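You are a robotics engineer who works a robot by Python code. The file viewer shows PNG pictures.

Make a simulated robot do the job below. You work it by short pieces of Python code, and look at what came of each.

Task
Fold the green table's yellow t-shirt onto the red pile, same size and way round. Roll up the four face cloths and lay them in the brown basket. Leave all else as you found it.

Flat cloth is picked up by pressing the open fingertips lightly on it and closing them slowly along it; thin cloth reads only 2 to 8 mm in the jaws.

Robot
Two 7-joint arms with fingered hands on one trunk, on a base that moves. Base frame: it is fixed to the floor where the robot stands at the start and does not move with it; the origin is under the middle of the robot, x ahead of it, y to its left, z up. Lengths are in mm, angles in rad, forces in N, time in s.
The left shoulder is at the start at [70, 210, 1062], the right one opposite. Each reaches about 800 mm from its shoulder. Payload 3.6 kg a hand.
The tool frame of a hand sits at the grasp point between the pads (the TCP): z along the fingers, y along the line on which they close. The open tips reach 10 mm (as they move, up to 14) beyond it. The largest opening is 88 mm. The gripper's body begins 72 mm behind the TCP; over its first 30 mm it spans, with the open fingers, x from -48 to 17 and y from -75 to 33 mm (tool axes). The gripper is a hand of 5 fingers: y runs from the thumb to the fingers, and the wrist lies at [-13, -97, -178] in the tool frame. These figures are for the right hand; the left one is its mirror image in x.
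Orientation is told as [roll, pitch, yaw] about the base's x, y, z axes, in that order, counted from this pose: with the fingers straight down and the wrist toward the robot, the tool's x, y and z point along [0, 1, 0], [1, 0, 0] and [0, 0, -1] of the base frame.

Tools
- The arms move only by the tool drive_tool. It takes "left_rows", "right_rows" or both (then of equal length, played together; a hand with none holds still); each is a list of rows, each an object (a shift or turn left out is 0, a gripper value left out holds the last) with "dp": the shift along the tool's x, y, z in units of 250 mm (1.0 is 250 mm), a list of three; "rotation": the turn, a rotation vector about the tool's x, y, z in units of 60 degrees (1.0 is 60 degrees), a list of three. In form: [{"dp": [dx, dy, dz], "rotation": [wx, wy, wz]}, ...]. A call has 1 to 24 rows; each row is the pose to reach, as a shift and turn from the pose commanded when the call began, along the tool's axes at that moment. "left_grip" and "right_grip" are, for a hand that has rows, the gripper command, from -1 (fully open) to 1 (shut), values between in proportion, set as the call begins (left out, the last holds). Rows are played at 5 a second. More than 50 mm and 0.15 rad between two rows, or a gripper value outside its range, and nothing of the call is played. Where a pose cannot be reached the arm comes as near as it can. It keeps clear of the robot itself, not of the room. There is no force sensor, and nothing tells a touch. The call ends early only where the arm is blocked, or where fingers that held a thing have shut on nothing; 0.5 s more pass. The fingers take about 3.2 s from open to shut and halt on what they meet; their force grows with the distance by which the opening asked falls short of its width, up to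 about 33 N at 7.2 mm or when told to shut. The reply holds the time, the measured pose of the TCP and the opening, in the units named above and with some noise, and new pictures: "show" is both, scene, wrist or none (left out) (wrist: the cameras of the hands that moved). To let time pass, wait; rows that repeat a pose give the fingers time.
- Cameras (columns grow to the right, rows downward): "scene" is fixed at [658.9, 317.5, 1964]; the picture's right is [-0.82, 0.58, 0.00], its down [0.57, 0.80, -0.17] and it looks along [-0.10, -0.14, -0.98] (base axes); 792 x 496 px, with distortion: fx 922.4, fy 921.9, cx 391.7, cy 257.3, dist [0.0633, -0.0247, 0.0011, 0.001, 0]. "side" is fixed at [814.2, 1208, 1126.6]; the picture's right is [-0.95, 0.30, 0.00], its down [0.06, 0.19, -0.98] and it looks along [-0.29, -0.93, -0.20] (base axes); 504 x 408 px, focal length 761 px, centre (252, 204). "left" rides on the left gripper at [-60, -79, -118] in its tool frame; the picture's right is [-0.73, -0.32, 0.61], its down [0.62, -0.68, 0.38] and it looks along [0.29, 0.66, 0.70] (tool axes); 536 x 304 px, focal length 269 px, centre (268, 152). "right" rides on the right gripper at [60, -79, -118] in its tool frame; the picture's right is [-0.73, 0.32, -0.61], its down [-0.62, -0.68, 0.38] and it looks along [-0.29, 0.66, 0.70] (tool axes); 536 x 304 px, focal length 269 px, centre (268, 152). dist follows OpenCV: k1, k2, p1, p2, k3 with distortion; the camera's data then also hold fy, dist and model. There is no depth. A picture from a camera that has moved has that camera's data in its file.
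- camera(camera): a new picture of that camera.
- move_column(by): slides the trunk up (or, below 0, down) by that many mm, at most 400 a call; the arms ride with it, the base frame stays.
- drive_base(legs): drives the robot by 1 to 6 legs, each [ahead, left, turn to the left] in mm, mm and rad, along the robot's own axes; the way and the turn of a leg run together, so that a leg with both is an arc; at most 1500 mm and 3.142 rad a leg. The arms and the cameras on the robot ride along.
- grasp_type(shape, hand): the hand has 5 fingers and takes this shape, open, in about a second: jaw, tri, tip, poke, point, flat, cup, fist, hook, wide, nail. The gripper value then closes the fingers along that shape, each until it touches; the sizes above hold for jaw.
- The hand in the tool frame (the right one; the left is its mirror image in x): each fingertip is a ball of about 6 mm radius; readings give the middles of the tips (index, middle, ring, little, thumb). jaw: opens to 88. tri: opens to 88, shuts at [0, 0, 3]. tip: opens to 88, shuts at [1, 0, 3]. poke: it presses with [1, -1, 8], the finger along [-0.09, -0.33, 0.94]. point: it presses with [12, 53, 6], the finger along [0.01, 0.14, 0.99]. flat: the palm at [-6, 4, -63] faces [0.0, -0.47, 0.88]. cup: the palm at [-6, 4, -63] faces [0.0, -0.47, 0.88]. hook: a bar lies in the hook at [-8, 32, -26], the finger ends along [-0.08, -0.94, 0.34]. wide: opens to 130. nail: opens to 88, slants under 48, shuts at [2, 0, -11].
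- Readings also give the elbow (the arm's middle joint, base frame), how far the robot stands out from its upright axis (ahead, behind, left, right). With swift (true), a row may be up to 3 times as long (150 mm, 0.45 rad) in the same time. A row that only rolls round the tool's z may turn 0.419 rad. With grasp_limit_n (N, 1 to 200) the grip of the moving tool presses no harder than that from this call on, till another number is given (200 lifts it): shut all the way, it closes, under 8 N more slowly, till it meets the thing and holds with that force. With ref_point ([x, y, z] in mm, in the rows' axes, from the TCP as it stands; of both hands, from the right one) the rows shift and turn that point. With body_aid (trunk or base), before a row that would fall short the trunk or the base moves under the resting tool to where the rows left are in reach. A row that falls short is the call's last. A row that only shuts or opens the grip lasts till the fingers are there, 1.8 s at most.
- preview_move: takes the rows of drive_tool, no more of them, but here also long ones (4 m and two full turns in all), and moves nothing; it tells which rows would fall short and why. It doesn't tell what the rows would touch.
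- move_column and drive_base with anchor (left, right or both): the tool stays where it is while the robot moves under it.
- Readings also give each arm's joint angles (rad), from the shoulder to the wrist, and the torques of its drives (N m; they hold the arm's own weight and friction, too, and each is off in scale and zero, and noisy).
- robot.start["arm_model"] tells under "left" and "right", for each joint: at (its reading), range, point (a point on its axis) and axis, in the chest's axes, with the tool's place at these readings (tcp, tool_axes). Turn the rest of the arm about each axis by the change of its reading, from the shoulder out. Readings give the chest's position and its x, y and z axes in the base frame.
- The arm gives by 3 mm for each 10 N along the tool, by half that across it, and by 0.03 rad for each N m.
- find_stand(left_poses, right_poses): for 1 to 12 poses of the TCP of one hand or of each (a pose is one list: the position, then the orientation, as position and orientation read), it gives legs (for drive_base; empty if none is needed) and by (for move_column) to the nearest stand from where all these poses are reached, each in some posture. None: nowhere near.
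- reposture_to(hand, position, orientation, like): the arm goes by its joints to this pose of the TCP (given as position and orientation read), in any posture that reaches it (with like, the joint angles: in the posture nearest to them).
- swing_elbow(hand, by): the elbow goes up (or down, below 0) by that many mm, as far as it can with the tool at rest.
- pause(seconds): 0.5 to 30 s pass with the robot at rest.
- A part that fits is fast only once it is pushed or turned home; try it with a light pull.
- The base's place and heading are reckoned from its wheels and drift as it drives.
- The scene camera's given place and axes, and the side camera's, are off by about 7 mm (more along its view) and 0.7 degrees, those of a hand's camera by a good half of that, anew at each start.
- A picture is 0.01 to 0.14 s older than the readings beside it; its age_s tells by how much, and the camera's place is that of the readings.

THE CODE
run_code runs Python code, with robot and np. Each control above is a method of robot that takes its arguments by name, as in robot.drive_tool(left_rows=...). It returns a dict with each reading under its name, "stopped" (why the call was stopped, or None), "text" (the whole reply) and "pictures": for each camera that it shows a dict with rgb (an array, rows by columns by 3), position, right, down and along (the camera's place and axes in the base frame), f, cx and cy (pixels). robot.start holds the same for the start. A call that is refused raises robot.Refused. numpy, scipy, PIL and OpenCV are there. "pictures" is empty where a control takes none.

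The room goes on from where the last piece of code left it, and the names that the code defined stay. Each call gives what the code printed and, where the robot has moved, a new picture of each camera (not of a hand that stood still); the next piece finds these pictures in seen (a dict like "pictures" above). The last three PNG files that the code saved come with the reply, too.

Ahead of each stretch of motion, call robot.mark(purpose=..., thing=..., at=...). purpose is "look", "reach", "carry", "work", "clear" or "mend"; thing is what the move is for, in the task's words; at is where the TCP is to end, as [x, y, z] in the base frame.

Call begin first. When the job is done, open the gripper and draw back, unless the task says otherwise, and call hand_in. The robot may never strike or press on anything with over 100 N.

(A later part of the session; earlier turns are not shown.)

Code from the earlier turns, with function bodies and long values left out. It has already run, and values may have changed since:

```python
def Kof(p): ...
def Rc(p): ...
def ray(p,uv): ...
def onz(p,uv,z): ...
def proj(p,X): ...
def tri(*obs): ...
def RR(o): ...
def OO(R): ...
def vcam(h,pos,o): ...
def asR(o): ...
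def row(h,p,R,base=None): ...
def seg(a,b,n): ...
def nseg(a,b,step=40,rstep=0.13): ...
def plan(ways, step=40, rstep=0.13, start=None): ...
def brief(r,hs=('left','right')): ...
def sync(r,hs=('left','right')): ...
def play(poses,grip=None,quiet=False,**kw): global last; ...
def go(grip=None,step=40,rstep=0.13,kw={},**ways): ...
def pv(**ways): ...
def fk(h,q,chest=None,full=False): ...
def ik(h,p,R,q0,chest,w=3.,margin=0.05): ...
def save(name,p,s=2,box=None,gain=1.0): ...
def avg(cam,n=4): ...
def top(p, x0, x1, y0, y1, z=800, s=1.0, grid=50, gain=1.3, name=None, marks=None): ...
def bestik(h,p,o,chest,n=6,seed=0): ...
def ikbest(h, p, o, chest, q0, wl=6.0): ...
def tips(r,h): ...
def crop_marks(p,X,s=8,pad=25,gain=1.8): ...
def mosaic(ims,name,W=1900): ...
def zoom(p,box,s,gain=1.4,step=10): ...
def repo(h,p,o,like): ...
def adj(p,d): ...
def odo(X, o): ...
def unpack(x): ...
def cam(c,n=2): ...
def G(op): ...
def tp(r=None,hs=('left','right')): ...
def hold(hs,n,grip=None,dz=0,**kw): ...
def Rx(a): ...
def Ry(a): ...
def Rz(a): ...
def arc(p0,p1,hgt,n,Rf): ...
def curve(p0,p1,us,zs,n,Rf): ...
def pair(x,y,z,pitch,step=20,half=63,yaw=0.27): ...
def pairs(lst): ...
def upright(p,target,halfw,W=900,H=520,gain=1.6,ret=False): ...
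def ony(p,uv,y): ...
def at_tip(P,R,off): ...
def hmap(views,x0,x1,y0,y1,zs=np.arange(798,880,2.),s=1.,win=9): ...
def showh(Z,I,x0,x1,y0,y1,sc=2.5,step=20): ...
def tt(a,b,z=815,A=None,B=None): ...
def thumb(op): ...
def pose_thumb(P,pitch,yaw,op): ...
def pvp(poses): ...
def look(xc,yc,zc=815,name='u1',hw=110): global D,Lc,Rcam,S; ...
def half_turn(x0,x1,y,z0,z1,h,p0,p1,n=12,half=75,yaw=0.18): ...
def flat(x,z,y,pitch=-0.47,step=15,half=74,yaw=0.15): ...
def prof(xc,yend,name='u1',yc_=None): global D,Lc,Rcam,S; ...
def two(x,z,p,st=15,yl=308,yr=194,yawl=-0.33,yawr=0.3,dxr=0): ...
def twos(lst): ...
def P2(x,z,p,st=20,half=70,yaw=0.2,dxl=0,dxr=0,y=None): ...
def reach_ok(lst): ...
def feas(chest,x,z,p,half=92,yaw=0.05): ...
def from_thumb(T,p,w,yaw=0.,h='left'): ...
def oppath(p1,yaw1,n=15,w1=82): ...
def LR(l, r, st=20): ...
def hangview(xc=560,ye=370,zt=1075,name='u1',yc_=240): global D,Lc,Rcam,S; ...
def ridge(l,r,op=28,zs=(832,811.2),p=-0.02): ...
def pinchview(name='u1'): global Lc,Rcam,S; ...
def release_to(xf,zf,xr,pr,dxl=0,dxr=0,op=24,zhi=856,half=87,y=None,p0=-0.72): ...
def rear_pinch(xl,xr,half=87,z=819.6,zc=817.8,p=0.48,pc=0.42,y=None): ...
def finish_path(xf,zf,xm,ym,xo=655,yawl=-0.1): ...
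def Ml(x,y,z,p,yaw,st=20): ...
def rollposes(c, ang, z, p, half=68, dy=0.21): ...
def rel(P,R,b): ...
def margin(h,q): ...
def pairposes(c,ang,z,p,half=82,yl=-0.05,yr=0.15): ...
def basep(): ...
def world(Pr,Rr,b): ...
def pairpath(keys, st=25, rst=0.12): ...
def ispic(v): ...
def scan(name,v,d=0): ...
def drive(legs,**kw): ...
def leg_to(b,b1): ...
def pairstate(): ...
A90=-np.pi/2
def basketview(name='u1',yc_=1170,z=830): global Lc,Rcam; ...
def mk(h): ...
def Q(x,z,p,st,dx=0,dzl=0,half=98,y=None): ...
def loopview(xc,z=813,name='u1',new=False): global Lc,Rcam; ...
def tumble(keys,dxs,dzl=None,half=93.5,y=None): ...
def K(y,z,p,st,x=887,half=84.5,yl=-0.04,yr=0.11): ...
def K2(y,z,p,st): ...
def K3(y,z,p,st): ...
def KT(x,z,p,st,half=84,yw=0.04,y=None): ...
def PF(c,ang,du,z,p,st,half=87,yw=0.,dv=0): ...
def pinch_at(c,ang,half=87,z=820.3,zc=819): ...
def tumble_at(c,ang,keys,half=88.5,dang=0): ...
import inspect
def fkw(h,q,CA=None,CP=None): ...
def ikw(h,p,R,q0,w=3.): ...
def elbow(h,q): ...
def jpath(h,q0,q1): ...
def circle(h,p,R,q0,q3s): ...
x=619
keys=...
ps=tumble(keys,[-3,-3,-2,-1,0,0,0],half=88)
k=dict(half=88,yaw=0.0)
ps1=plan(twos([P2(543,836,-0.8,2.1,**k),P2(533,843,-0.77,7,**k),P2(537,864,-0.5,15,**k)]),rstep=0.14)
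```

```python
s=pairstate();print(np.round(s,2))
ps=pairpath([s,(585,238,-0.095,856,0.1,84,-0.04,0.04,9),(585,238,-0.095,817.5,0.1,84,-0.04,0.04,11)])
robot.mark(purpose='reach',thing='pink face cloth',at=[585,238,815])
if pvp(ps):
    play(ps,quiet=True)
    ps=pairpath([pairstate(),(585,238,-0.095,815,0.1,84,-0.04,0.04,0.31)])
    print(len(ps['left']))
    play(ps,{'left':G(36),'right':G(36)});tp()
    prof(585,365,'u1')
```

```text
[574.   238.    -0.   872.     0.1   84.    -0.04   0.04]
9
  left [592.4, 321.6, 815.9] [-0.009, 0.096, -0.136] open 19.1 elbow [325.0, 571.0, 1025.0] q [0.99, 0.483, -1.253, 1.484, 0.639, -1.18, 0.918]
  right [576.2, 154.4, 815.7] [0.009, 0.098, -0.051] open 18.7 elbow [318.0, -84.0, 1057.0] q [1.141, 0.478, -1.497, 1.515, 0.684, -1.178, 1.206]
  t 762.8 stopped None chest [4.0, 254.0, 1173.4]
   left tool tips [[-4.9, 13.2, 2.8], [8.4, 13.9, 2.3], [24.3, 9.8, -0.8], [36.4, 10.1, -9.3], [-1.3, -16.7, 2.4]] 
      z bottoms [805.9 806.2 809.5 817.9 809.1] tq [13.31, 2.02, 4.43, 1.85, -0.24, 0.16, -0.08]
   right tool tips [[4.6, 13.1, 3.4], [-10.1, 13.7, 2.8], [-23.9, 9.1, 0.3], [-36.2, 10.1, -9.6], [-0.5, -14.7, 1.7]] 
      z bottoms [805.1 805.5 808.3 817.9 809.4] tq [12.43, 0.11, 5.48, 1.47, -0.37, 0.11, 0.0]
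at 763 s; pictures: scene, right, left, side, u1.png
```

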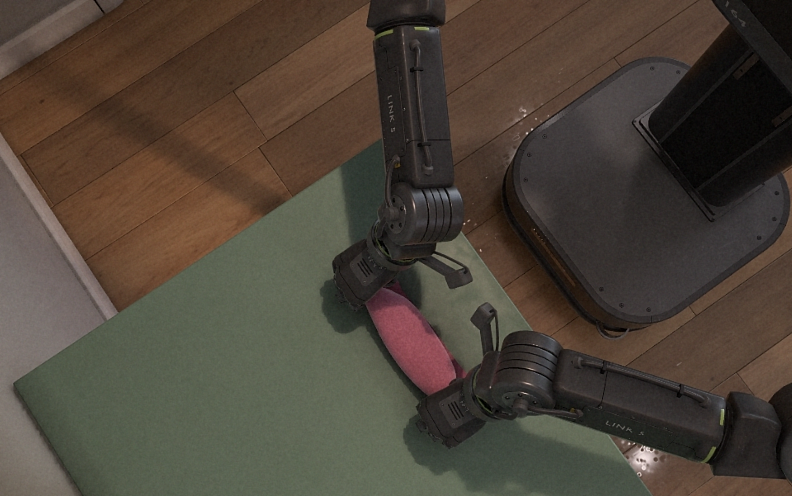

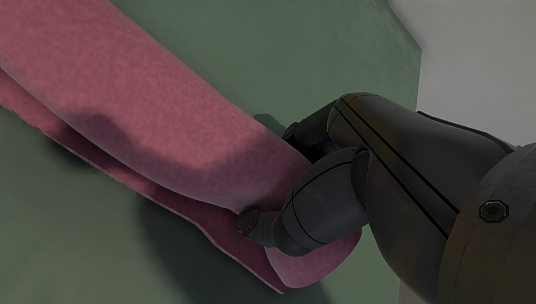

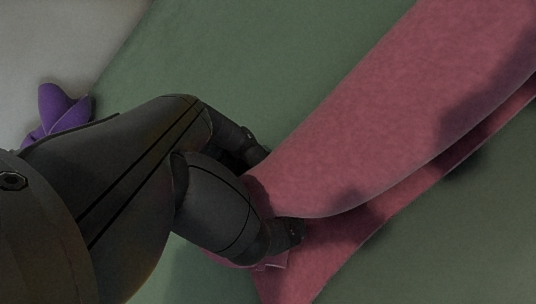

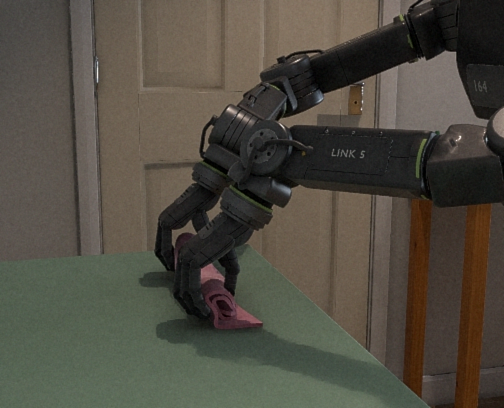

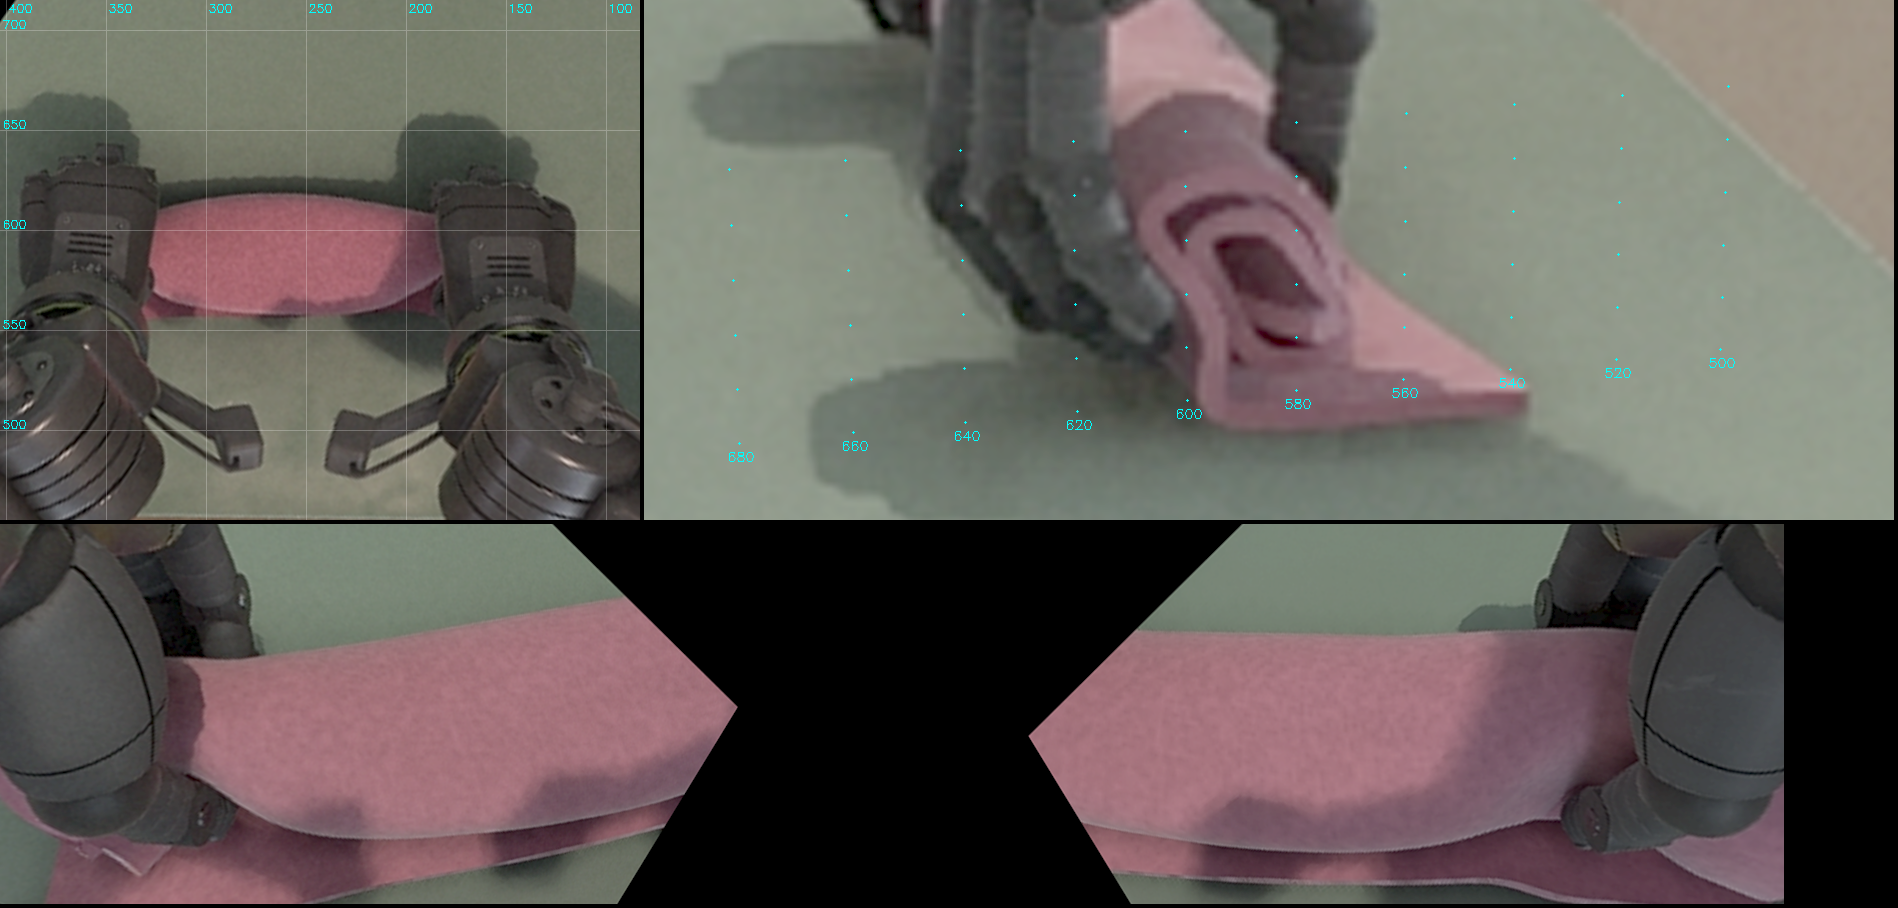

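```python
b=basep();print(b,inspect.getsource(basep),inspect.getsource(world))
s=pairstate()
ps=pairpath([s,(585,238,-0.095,845,0.1,84.5,-0.04,0.04,10),(572,236,-0.06,905,0.03,85,-0.04,0.06,20),(560,232,-0.04,965,-0.08,85,-0.04,0.08,22)])
robot.mark(purpose='carry',thing='pink face cloth',at=[560,232,965])
if pvp(ps):
    play(ps);tp()
    hangview(560,362,965,'u1',yc_=232)
```

```text
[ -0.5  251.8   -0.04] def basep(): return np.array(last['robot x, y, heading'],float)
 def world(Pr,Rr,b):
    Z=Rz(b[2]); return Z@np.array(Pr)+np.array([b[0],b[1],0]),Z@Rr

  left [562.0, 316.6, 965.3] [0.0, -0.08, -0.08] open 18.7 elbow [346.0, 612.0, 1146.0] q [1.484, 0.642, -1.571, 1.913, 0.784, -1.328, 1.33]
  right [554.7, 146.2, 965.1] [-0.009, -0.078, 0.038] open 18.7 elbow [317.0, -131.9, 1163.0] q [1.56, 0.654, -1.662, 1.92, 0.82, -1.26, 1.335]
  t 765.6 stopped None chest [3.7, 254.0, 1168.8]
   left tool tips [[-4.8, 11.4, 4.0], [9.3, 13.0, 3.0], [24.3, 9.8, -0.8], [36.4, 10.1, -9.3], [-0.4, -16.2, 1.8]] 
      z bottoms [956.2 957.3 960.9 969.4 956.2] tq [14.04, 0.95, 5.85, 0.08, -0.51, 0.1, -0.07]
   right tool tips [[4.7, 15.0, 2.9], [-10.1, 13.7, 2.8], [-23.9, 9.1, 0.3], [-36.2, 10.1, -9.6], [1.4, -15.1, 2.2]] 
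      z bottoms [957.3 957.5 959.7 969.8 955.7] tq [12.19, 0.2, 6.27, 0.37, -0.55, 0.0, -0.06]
at 766 s; pictures: scene, right, left, side, u1.png
```

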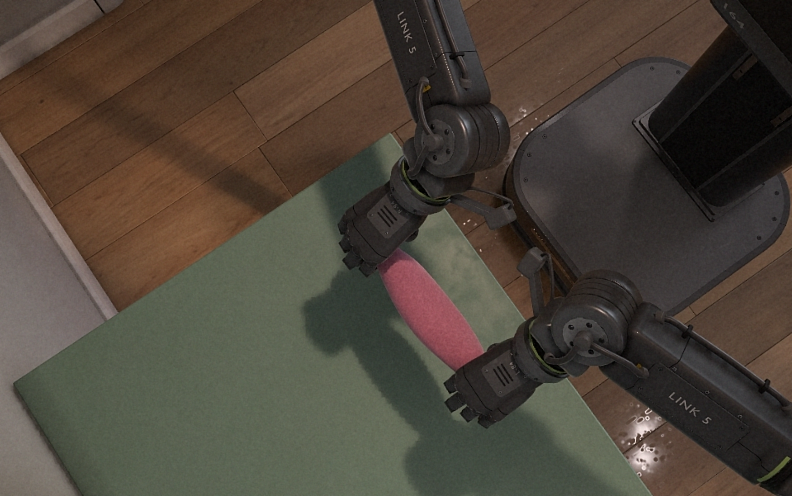

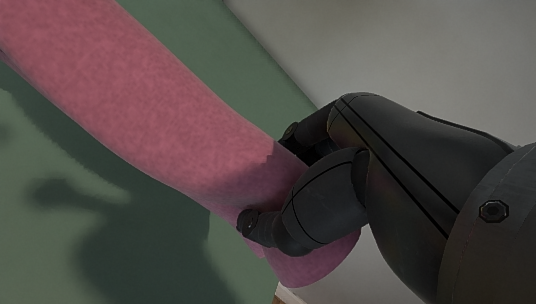

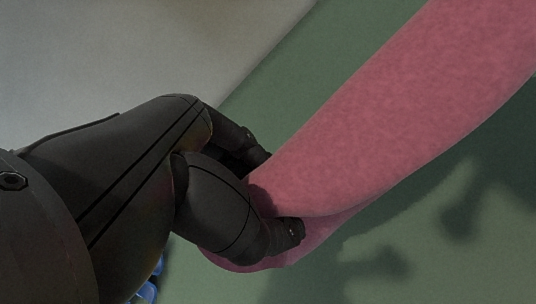

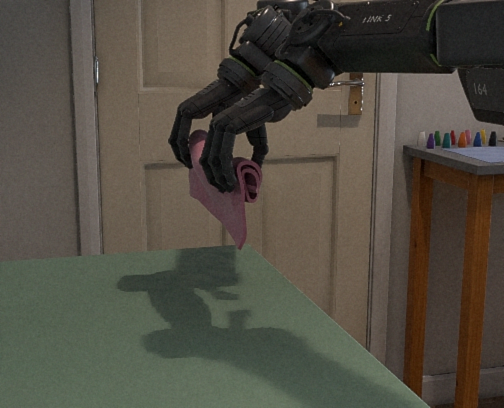

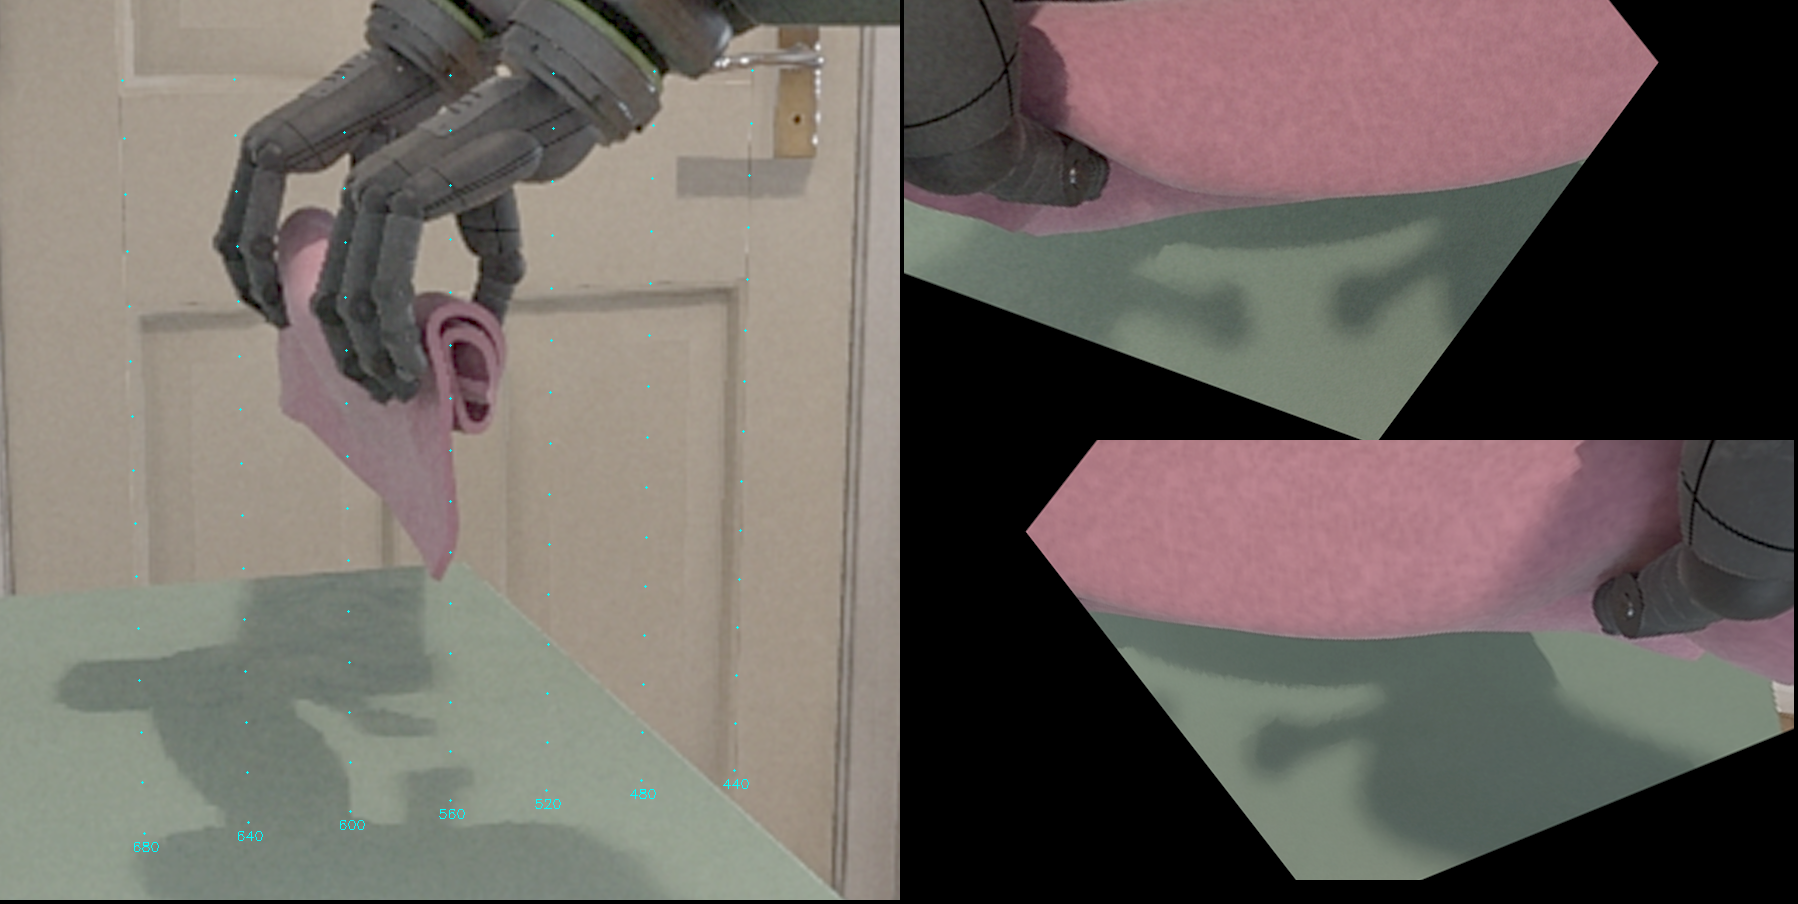

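```python
b=basep();b1=(150,1100,0);b2=(365,1150,0);b3=(402,1525,-0.68)
robot.mark(purpose='carry',thing='pink face cloth',at=[830,1160,965])
r=drive([leg_to(b,b1),leg_to(b1,b2),leg_to(b2,b3)]);brief(r);tp()
print(np.round(pairstate(),2))
Lc=cam('left',2);Rcam=cam('right',2)
mosaic([top(Lc,700,1100,1000,1400,858,2),top(Rcam,700,1100,1000,1400,858,2)],'u1')
```

```text
base [394.2, 1511.2, -0.664] stopped None t 774.5
  left [885.0, 1232.8, 965.3] [0.002, -0.082, -0.709] open 18.7 elbow [883.0, 1598.0, 1146.0] q [1.482, 0.642, -1.571, 1.915, 0.78, -1.328, 1.33]
  right [779.4, 1099.4, 965.7] [-0.004, -0.082, -0.59] open 18.7 elbow [422.0, 1013.0, 1163.0] q [1.559, 0.658, -1.66, 1.922, 0.817, -1.257, 1.339]
  t 774.5 stopped None chest [396.3, 1509.8, 1168.9]
   left tool tips [[-4.8, 11.4, 4.0], [9.3, 13.0, 3.0], [24.3, 9.8, -0.8], [36.4, 10.1, -9.3], [-0.4, -16.2, 1.8]] 
      z bottoms [956.2 957.4 960.9 969.5 956.2] tq [13.73, 0.6, 5.79, -0.17, -0.51, 0.21, -0.05]
   right tool tips [[4.7, 15.0, 2.9], [-10.1, 13.7, 2.8], [-23.9, 9.1, 0.3], [-36.2, 10.1, -9.6], [-0.7, -14.4, 1.8]] 
      z bottoms [958.  958.1 960.2 970.2 956.7] tq [12.06, 0.27, 6.18, 0.22, -0.51, 0.13, -0.01]
[ 832.2  1166.1    -0.67  965.5    -0.08   85.07   -0.04    0.08]
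at 774 s; pictures: scene, right, left, side, u1.png
```

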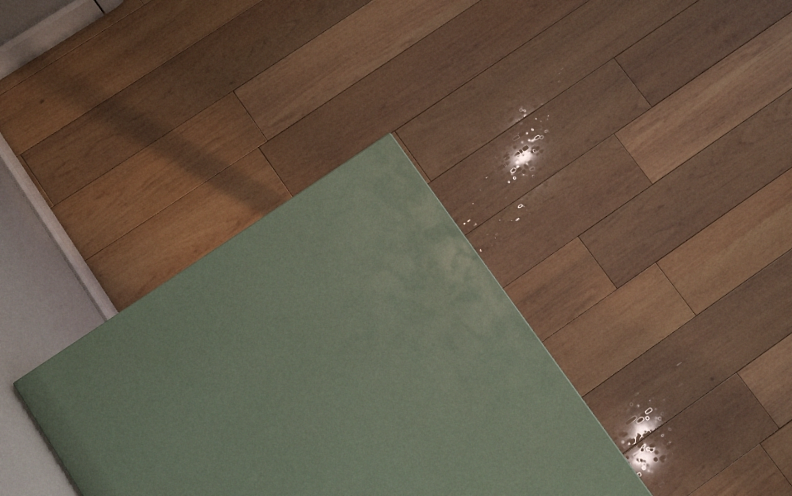

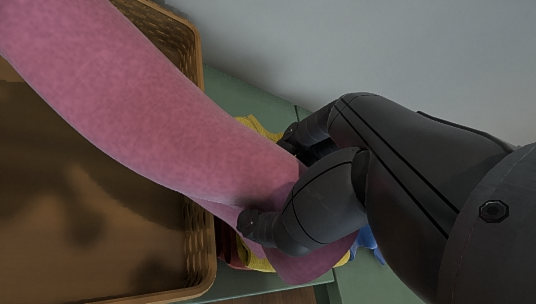

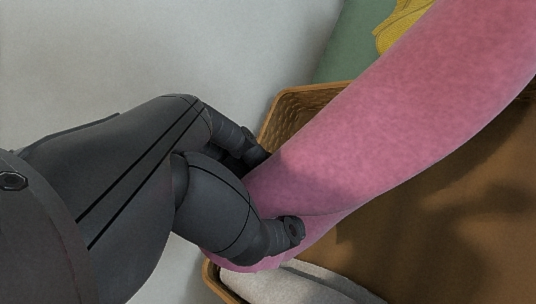

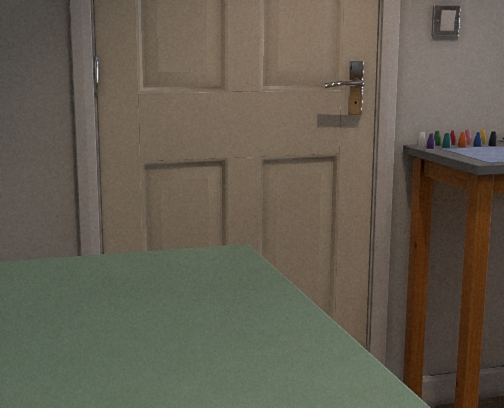

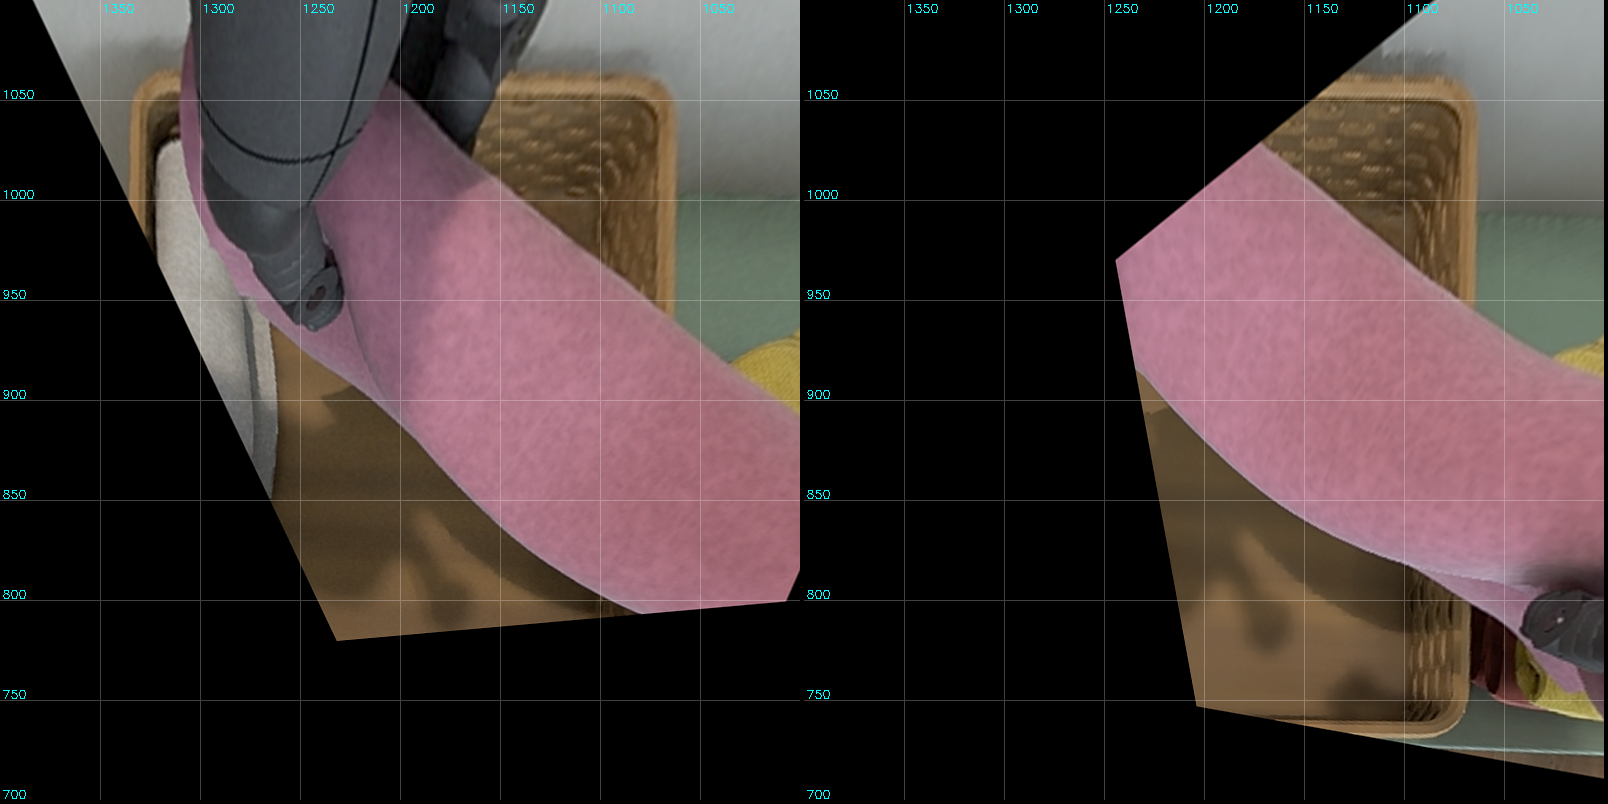

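```python
A=A90-0.022
def KB(y,z,p,st,x=895,half=85,yl=-0.04,yr=0.10,a=None): return (x,y,A if a is None else a,z,p,half,yl,yr,st)
s=pairstate()
keys=[s,(855,1215,-1.15,960,-0.08,85,-0.04,0.09,22),KB(1262,942,-0.08,20,x=890)]
full=keys+[KB(1266,880,-0.08,12),KB(1252,864,-0.08,8),KB(1236,847,-0.08,8),KB(1222,832,-0.1,7),KB(1215,823,-0.12,6),KB(1229,826,-0.15,3),KB(1229,900,-0.1,15)]
print(pvp(pairpath(full)))
```

```text
True
at 774 s; pictures: scene, side
```

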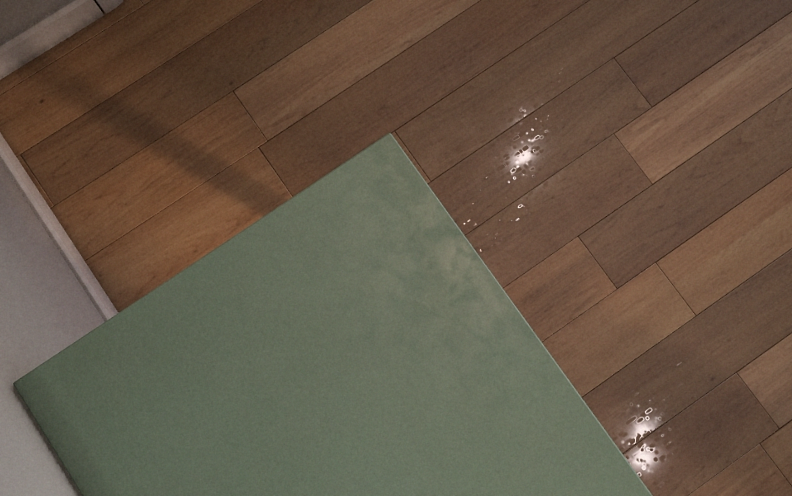

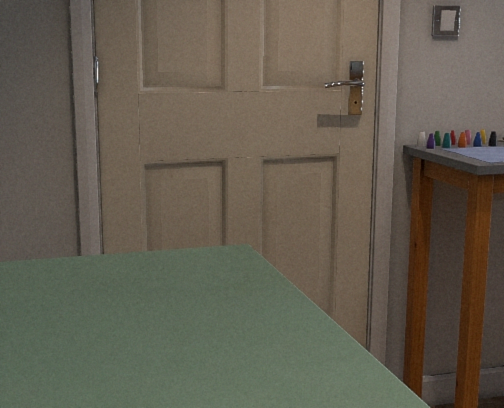

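```python
robot.mark(purpose='carry',thing='pink face cloth',at=[895,1215,823])
play(pairpath(keys))
Lc=cam('left',2);Rcam=cam('right',2)
mosaic([top(Lc,720,1070,1120,1370,830,2.2,grid=20),top(Rcam,720,1070,1120,1370,830,2.2,grid=20),top(Lc,720,1070,1120,1370,858,1.6,grid=20),top(Rcam,720,1070,1120,1370,858,1.6,grid=20)],'u1')
```

```text
left [974.8, 1259.9, 942.3] [-0.002, -0.086, -1.634] open 18.7 elbow [884.0, 1644.0, 1137.0] q [1.428, 0.787, -1.525, 1.415, 1.785, -0.819, -0.469]
  right [804.9, 1264.4, 942.1] [-0.007, -0.073, -1.494] open 18.7 elbow [594.0, 1231.0, 1287.0] q [2.056, -0.304, -2.243, 1.529, 1.684, -1.407, 2.485]
  t 777.1 stopped None chest [396.9, 1510.4, 1169.2]
at 777 s; pictures: scene, right, left, side, u1.png
```

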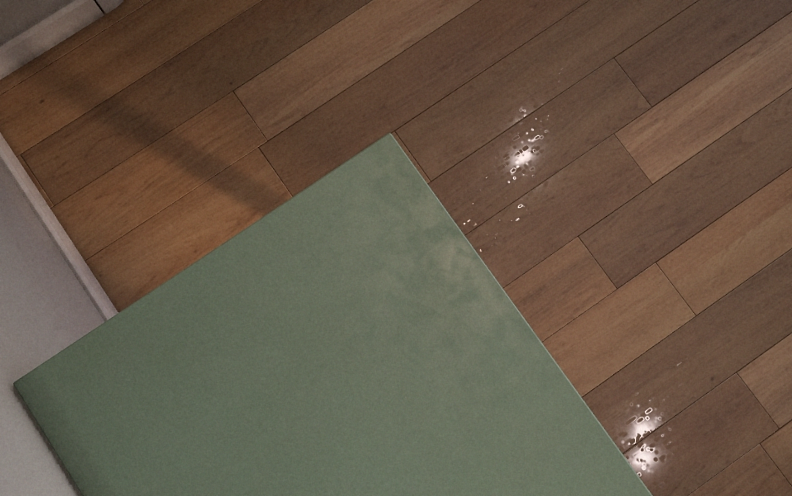

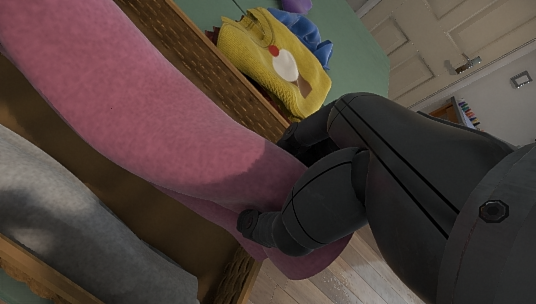

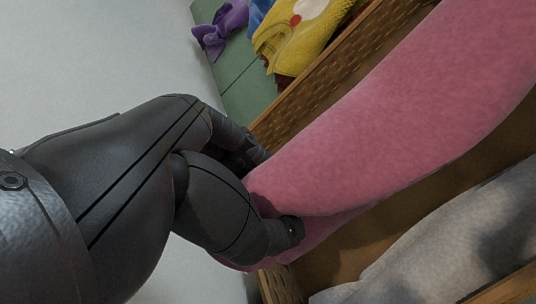

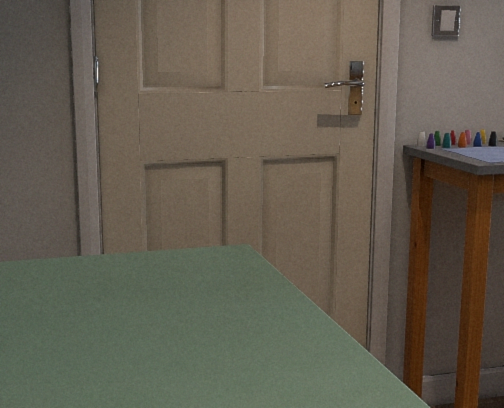

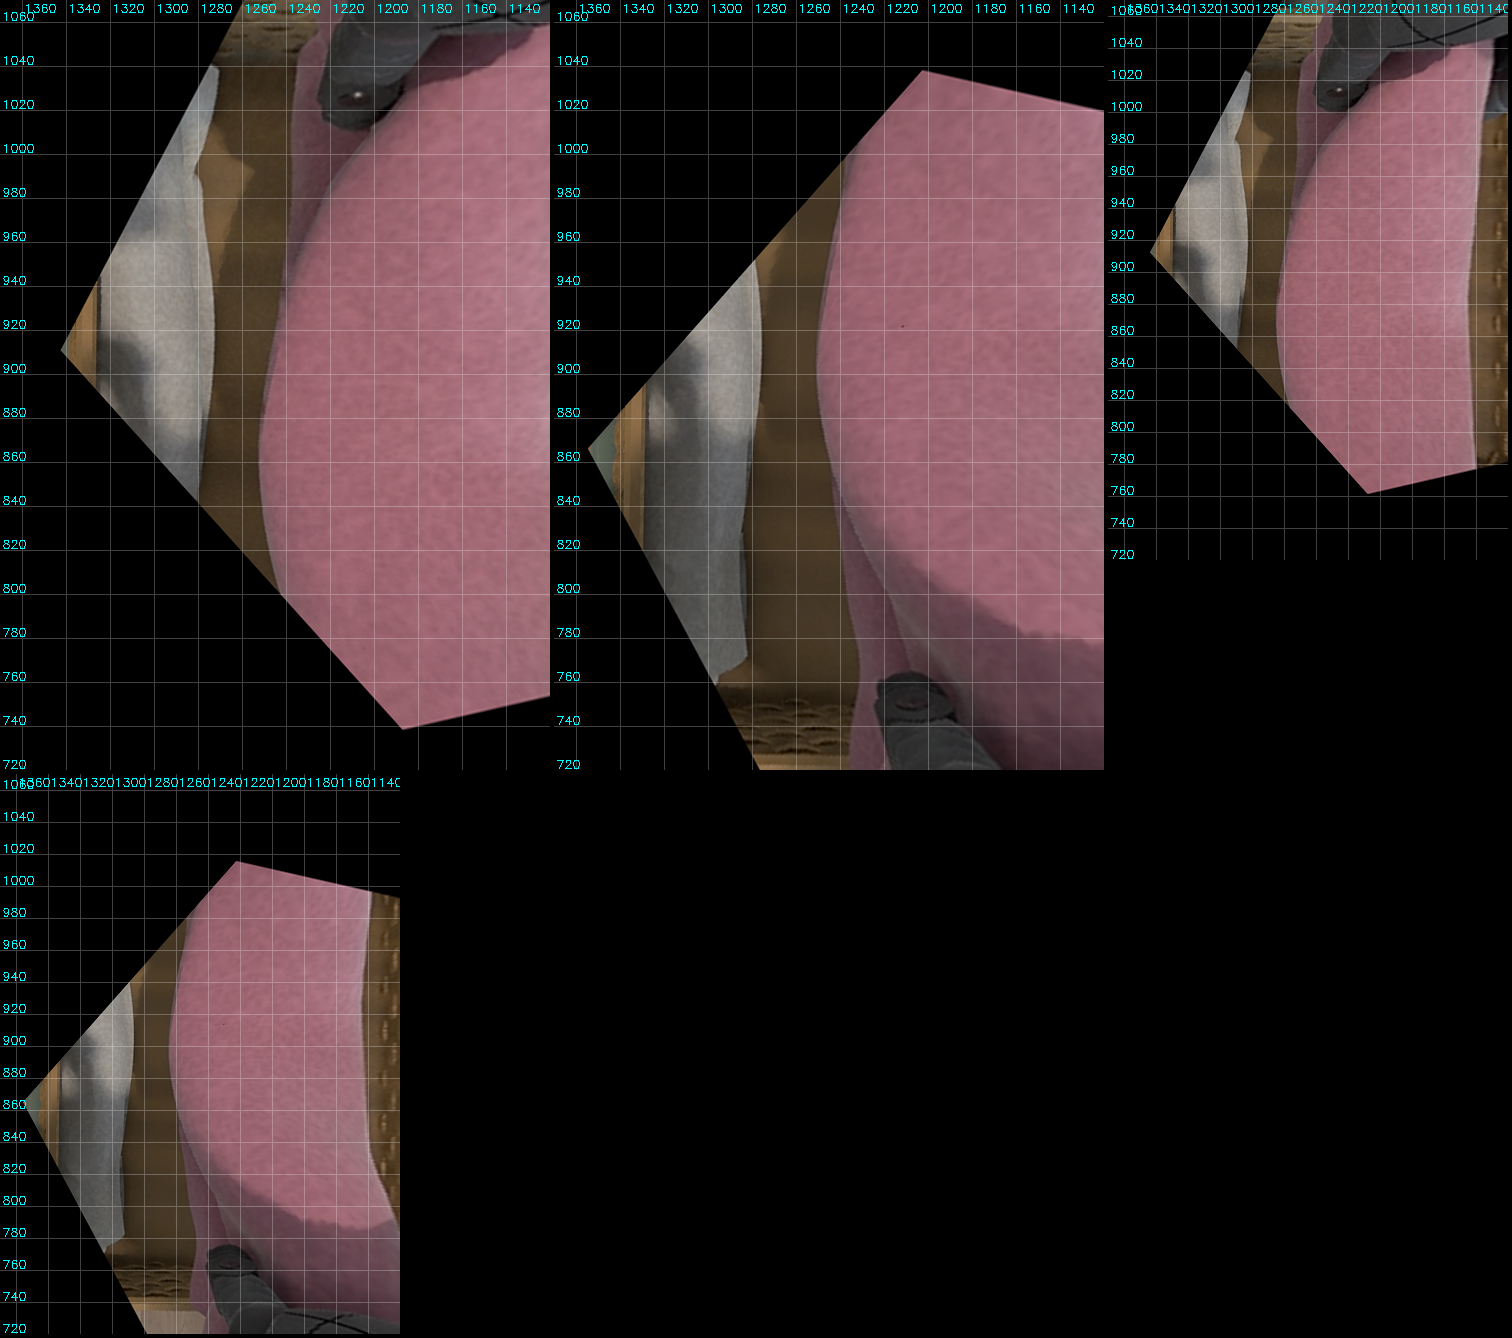

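```python
keys=[pairstate(),KB(1266,884,-0.08,14,x=896),KB(1254,866,-0.08,8,x=896),KB(1239,850,-0.08,8,x=896),KB(1226,835,-0.1,7,x=896),KB(1219,822,-0.12,5,x=896)]
ps=pairpath(keys)
if pvp(ps):
    play(ps);tp()
    Lc=cam('left',2);Rcam=cam('right',2)
    mosaic([upright(Lc,(935,1240,820),110,940,560),upright(Rcam,(855,1240,820),110,940,560),top(Lc,720,1070,1140,1350,820,2.,grid=20),top(Rcam,720,1070,1140,1350,820,2.,grid=20)],'u1')
```

```text
left [981.1, 1216.7, 821.9] [0.003, -0.119, -1.634] open 18.7 elbow [865.0, 1583.0, 1068.0] q [1.19, 0.555, -1.477, 1.058, 1.841, -0.667, -0.747]
  right [811.4, 1221.9, 822.7] [-0.011, -0.119, -1.491] open 18.7 elbow [610.0, 1205.0, 1179.0] q [1.677, -0.274, -2.349, 1.346, 1.365, -1.41, 2.522]
  t 781.8 stopped None chest [396.9, 1510.7, 1168.4]
   left tool tips [[-4.7, 13.5, 2.8], [9.4, 14.0, 2.7], [24.3, 9.8, -0.8], [36.4, 10.1, -9.3], [0.1, -18.5, 2.0]] 
      z bottoms [814.7 814.9 817.9 826.4 811.7] tq [14.76, 1.12, 4.23, 0.31, 0.09, 0.39, 0.0]
   right tool tips [[4.8, 14.1, 3.5], [-10.1, 13.7, 2.8], [-23.9, 9.1, 0.3], [-36.2, 10.1, -9.6], [-0.7, -14.4, 1.8]] 
      z bottoms [814.8 815.7 817.7 827.8 813.2] tq [12.3, 0.79, 3.24, -1.34, -0.27, -0.4, -0.04]
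at 782 s; pictures: scene, right, left, side, u1.png
```

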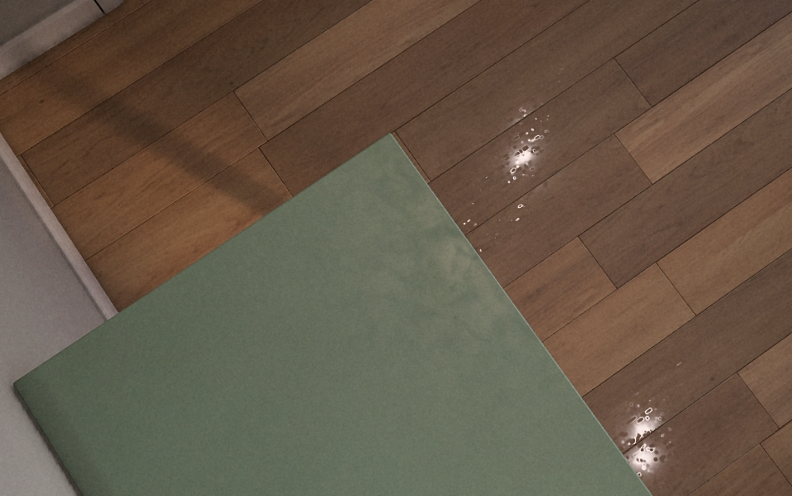

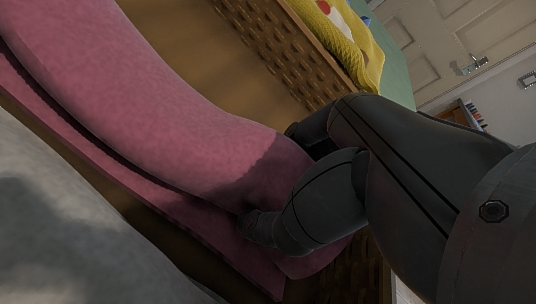

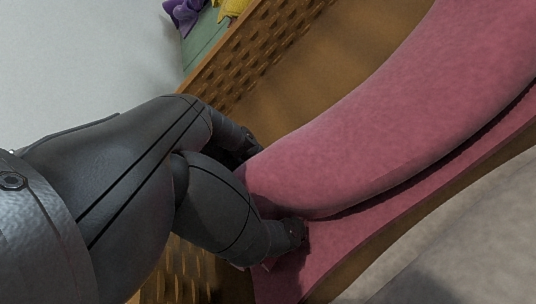

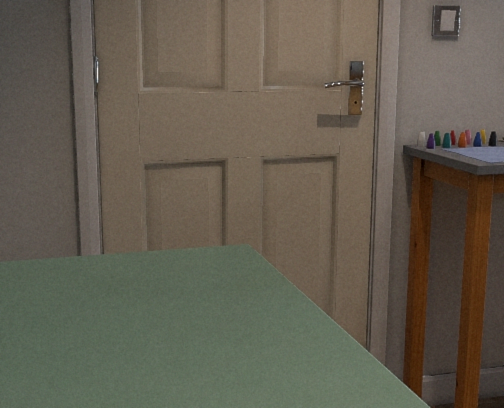

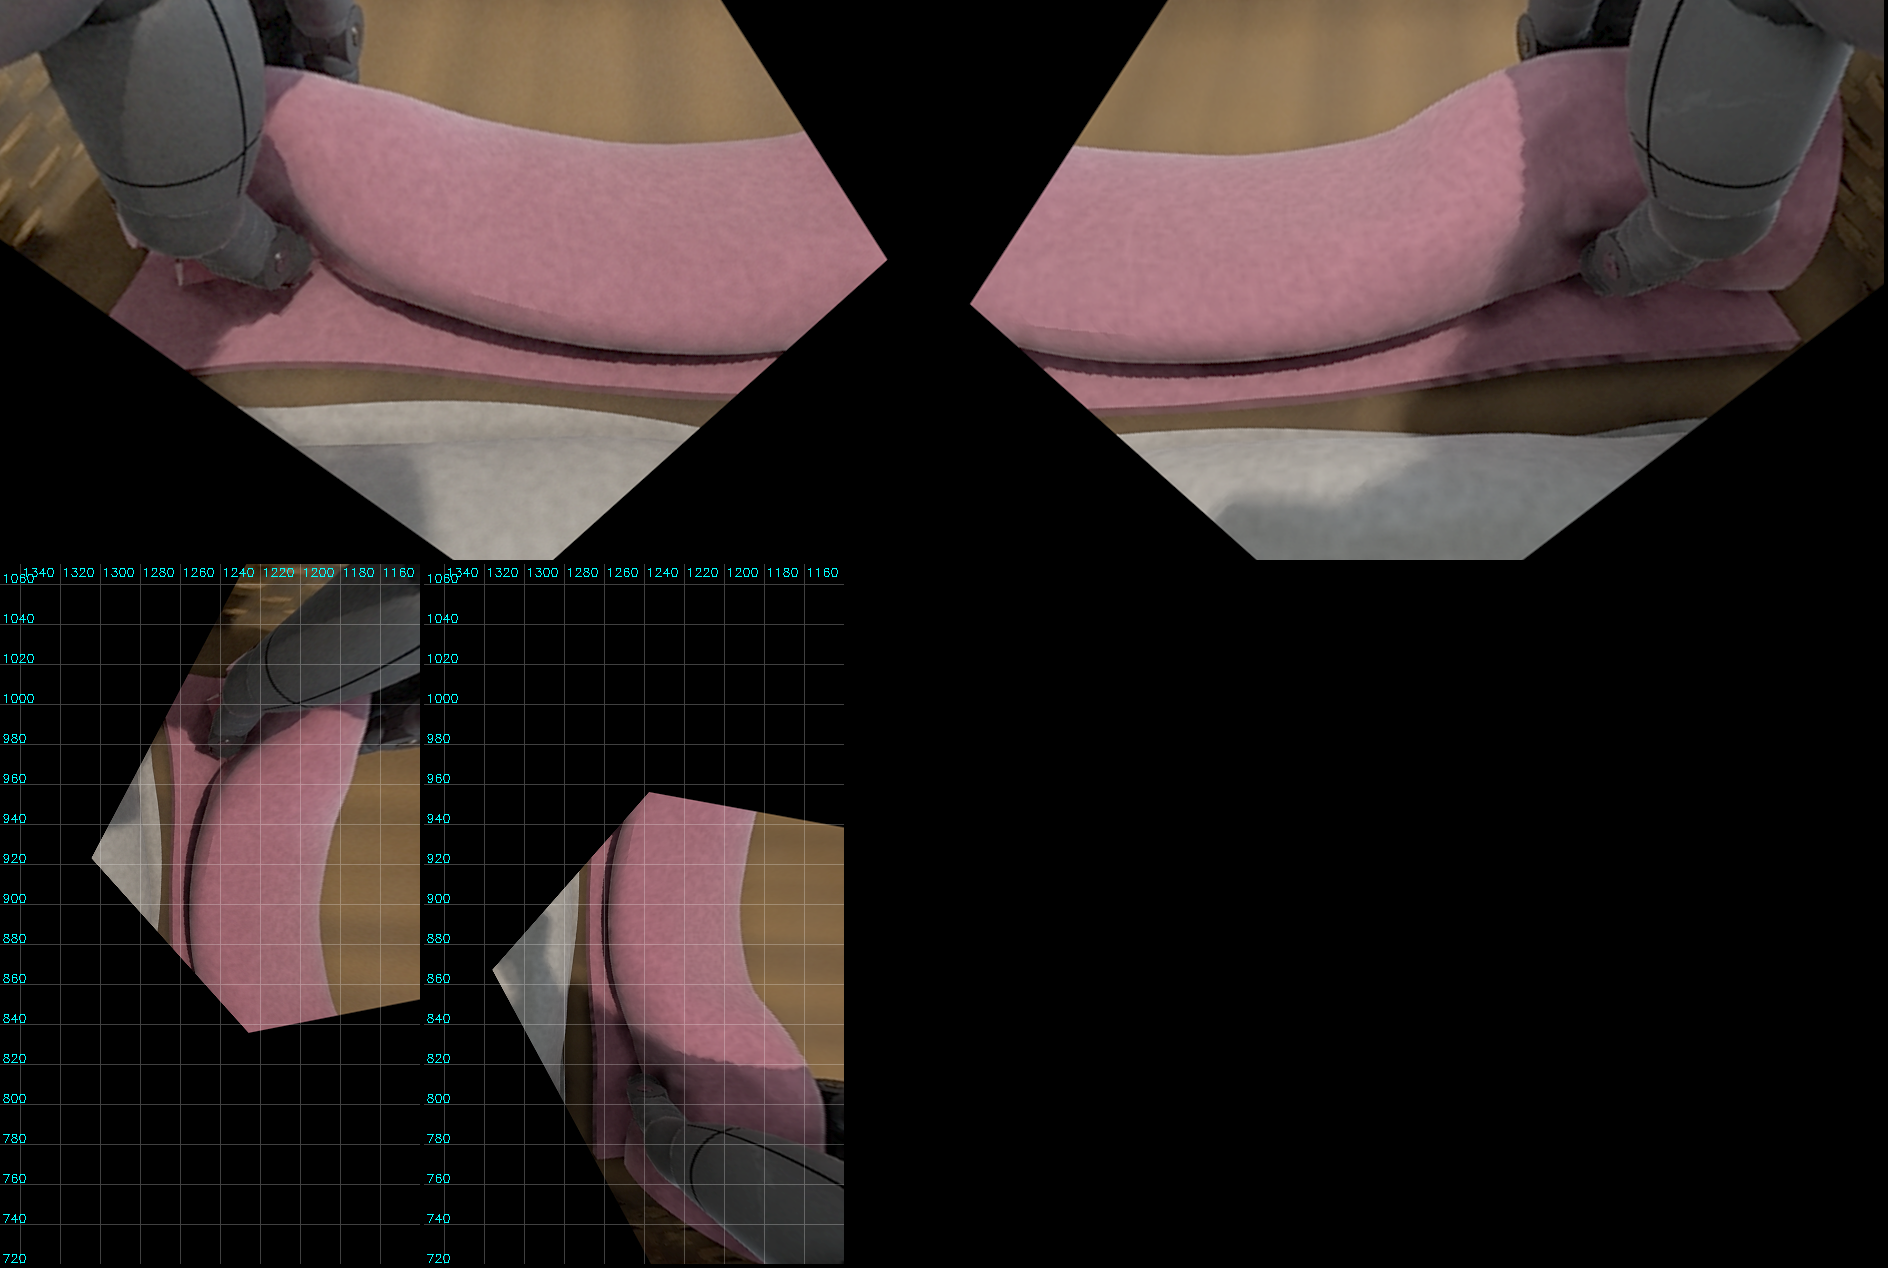

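```python
ps=pairpath([pairstate(),KB(1236,826,-0.12,2.3,x=896)]);print(len(ps['left']))
ps2=None
robot.mark(purpose='clear',thing='pink face cloth',at=[890,1236,925])
if pvp(ps):
    play(ps,{'left':G(56),'right':G(56)});tp()
    Lc=cam('left',2);Rcam=cam('right',2)
    mosaic([upright(Lc,(935,1240,820),110,940,560),upright(Rcam,(855,1240,820),110,940,560),top(Lc,720,1070,1140,1350,820,2.,grid=20),top(Rcam,720,1070,1140,1350,820,2.,grid=20)],'u1')
```

```text
8
  left [981.3, 1234.0, 825.6] [0.003, -0.119, -1.634] open 57.7 elbow [869.0, 1602.0, 1071.0] q [1.187, 0.62, -1.478, 1.14, 1.826, -0.661, -0.723]
  right [811.2, 1238.4, 826.0] [-0.011, -0.119, -1.491] open 57.3 elbow [614.0, 1217.0, 1183.0] q [1.693, -0.316, -2.353, 1.346, 1.403, -1.415, 2.541]
  t 784.0 stopped None chest [397.2, 1510.7, 1168.5]
   left tool tips [[-4.3, 34.1, 4.4], [8.5, 33.9, 2.6], [23.0, 34.3, 0.1], [35.9, 35.7, -11.0], [-0.2, -34.4, 2.9]] 
      z bottoms [819.3 821.1 823.6 834.9 812.6] tq [14.63, 1.67, 5.09, 0.33, 0.25, 0.37, -0.06]
   right tool tips [[5.5, 34.3, 4.5], [-9.9, 33.7, 4.6], [-23.0, 34.7, 0.6], [-36.4, 34.1, -10.1], [-0.7, -35.2, 2.4]] 
      z bottoms [819.5 819.5 823.8 834.5 813.4] tq [11.73, 0.66, 3.33, -1.7, -0.22, -0.5, -0.05]
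at 784 s; pictures: scene, right, left, side, u1.png
```

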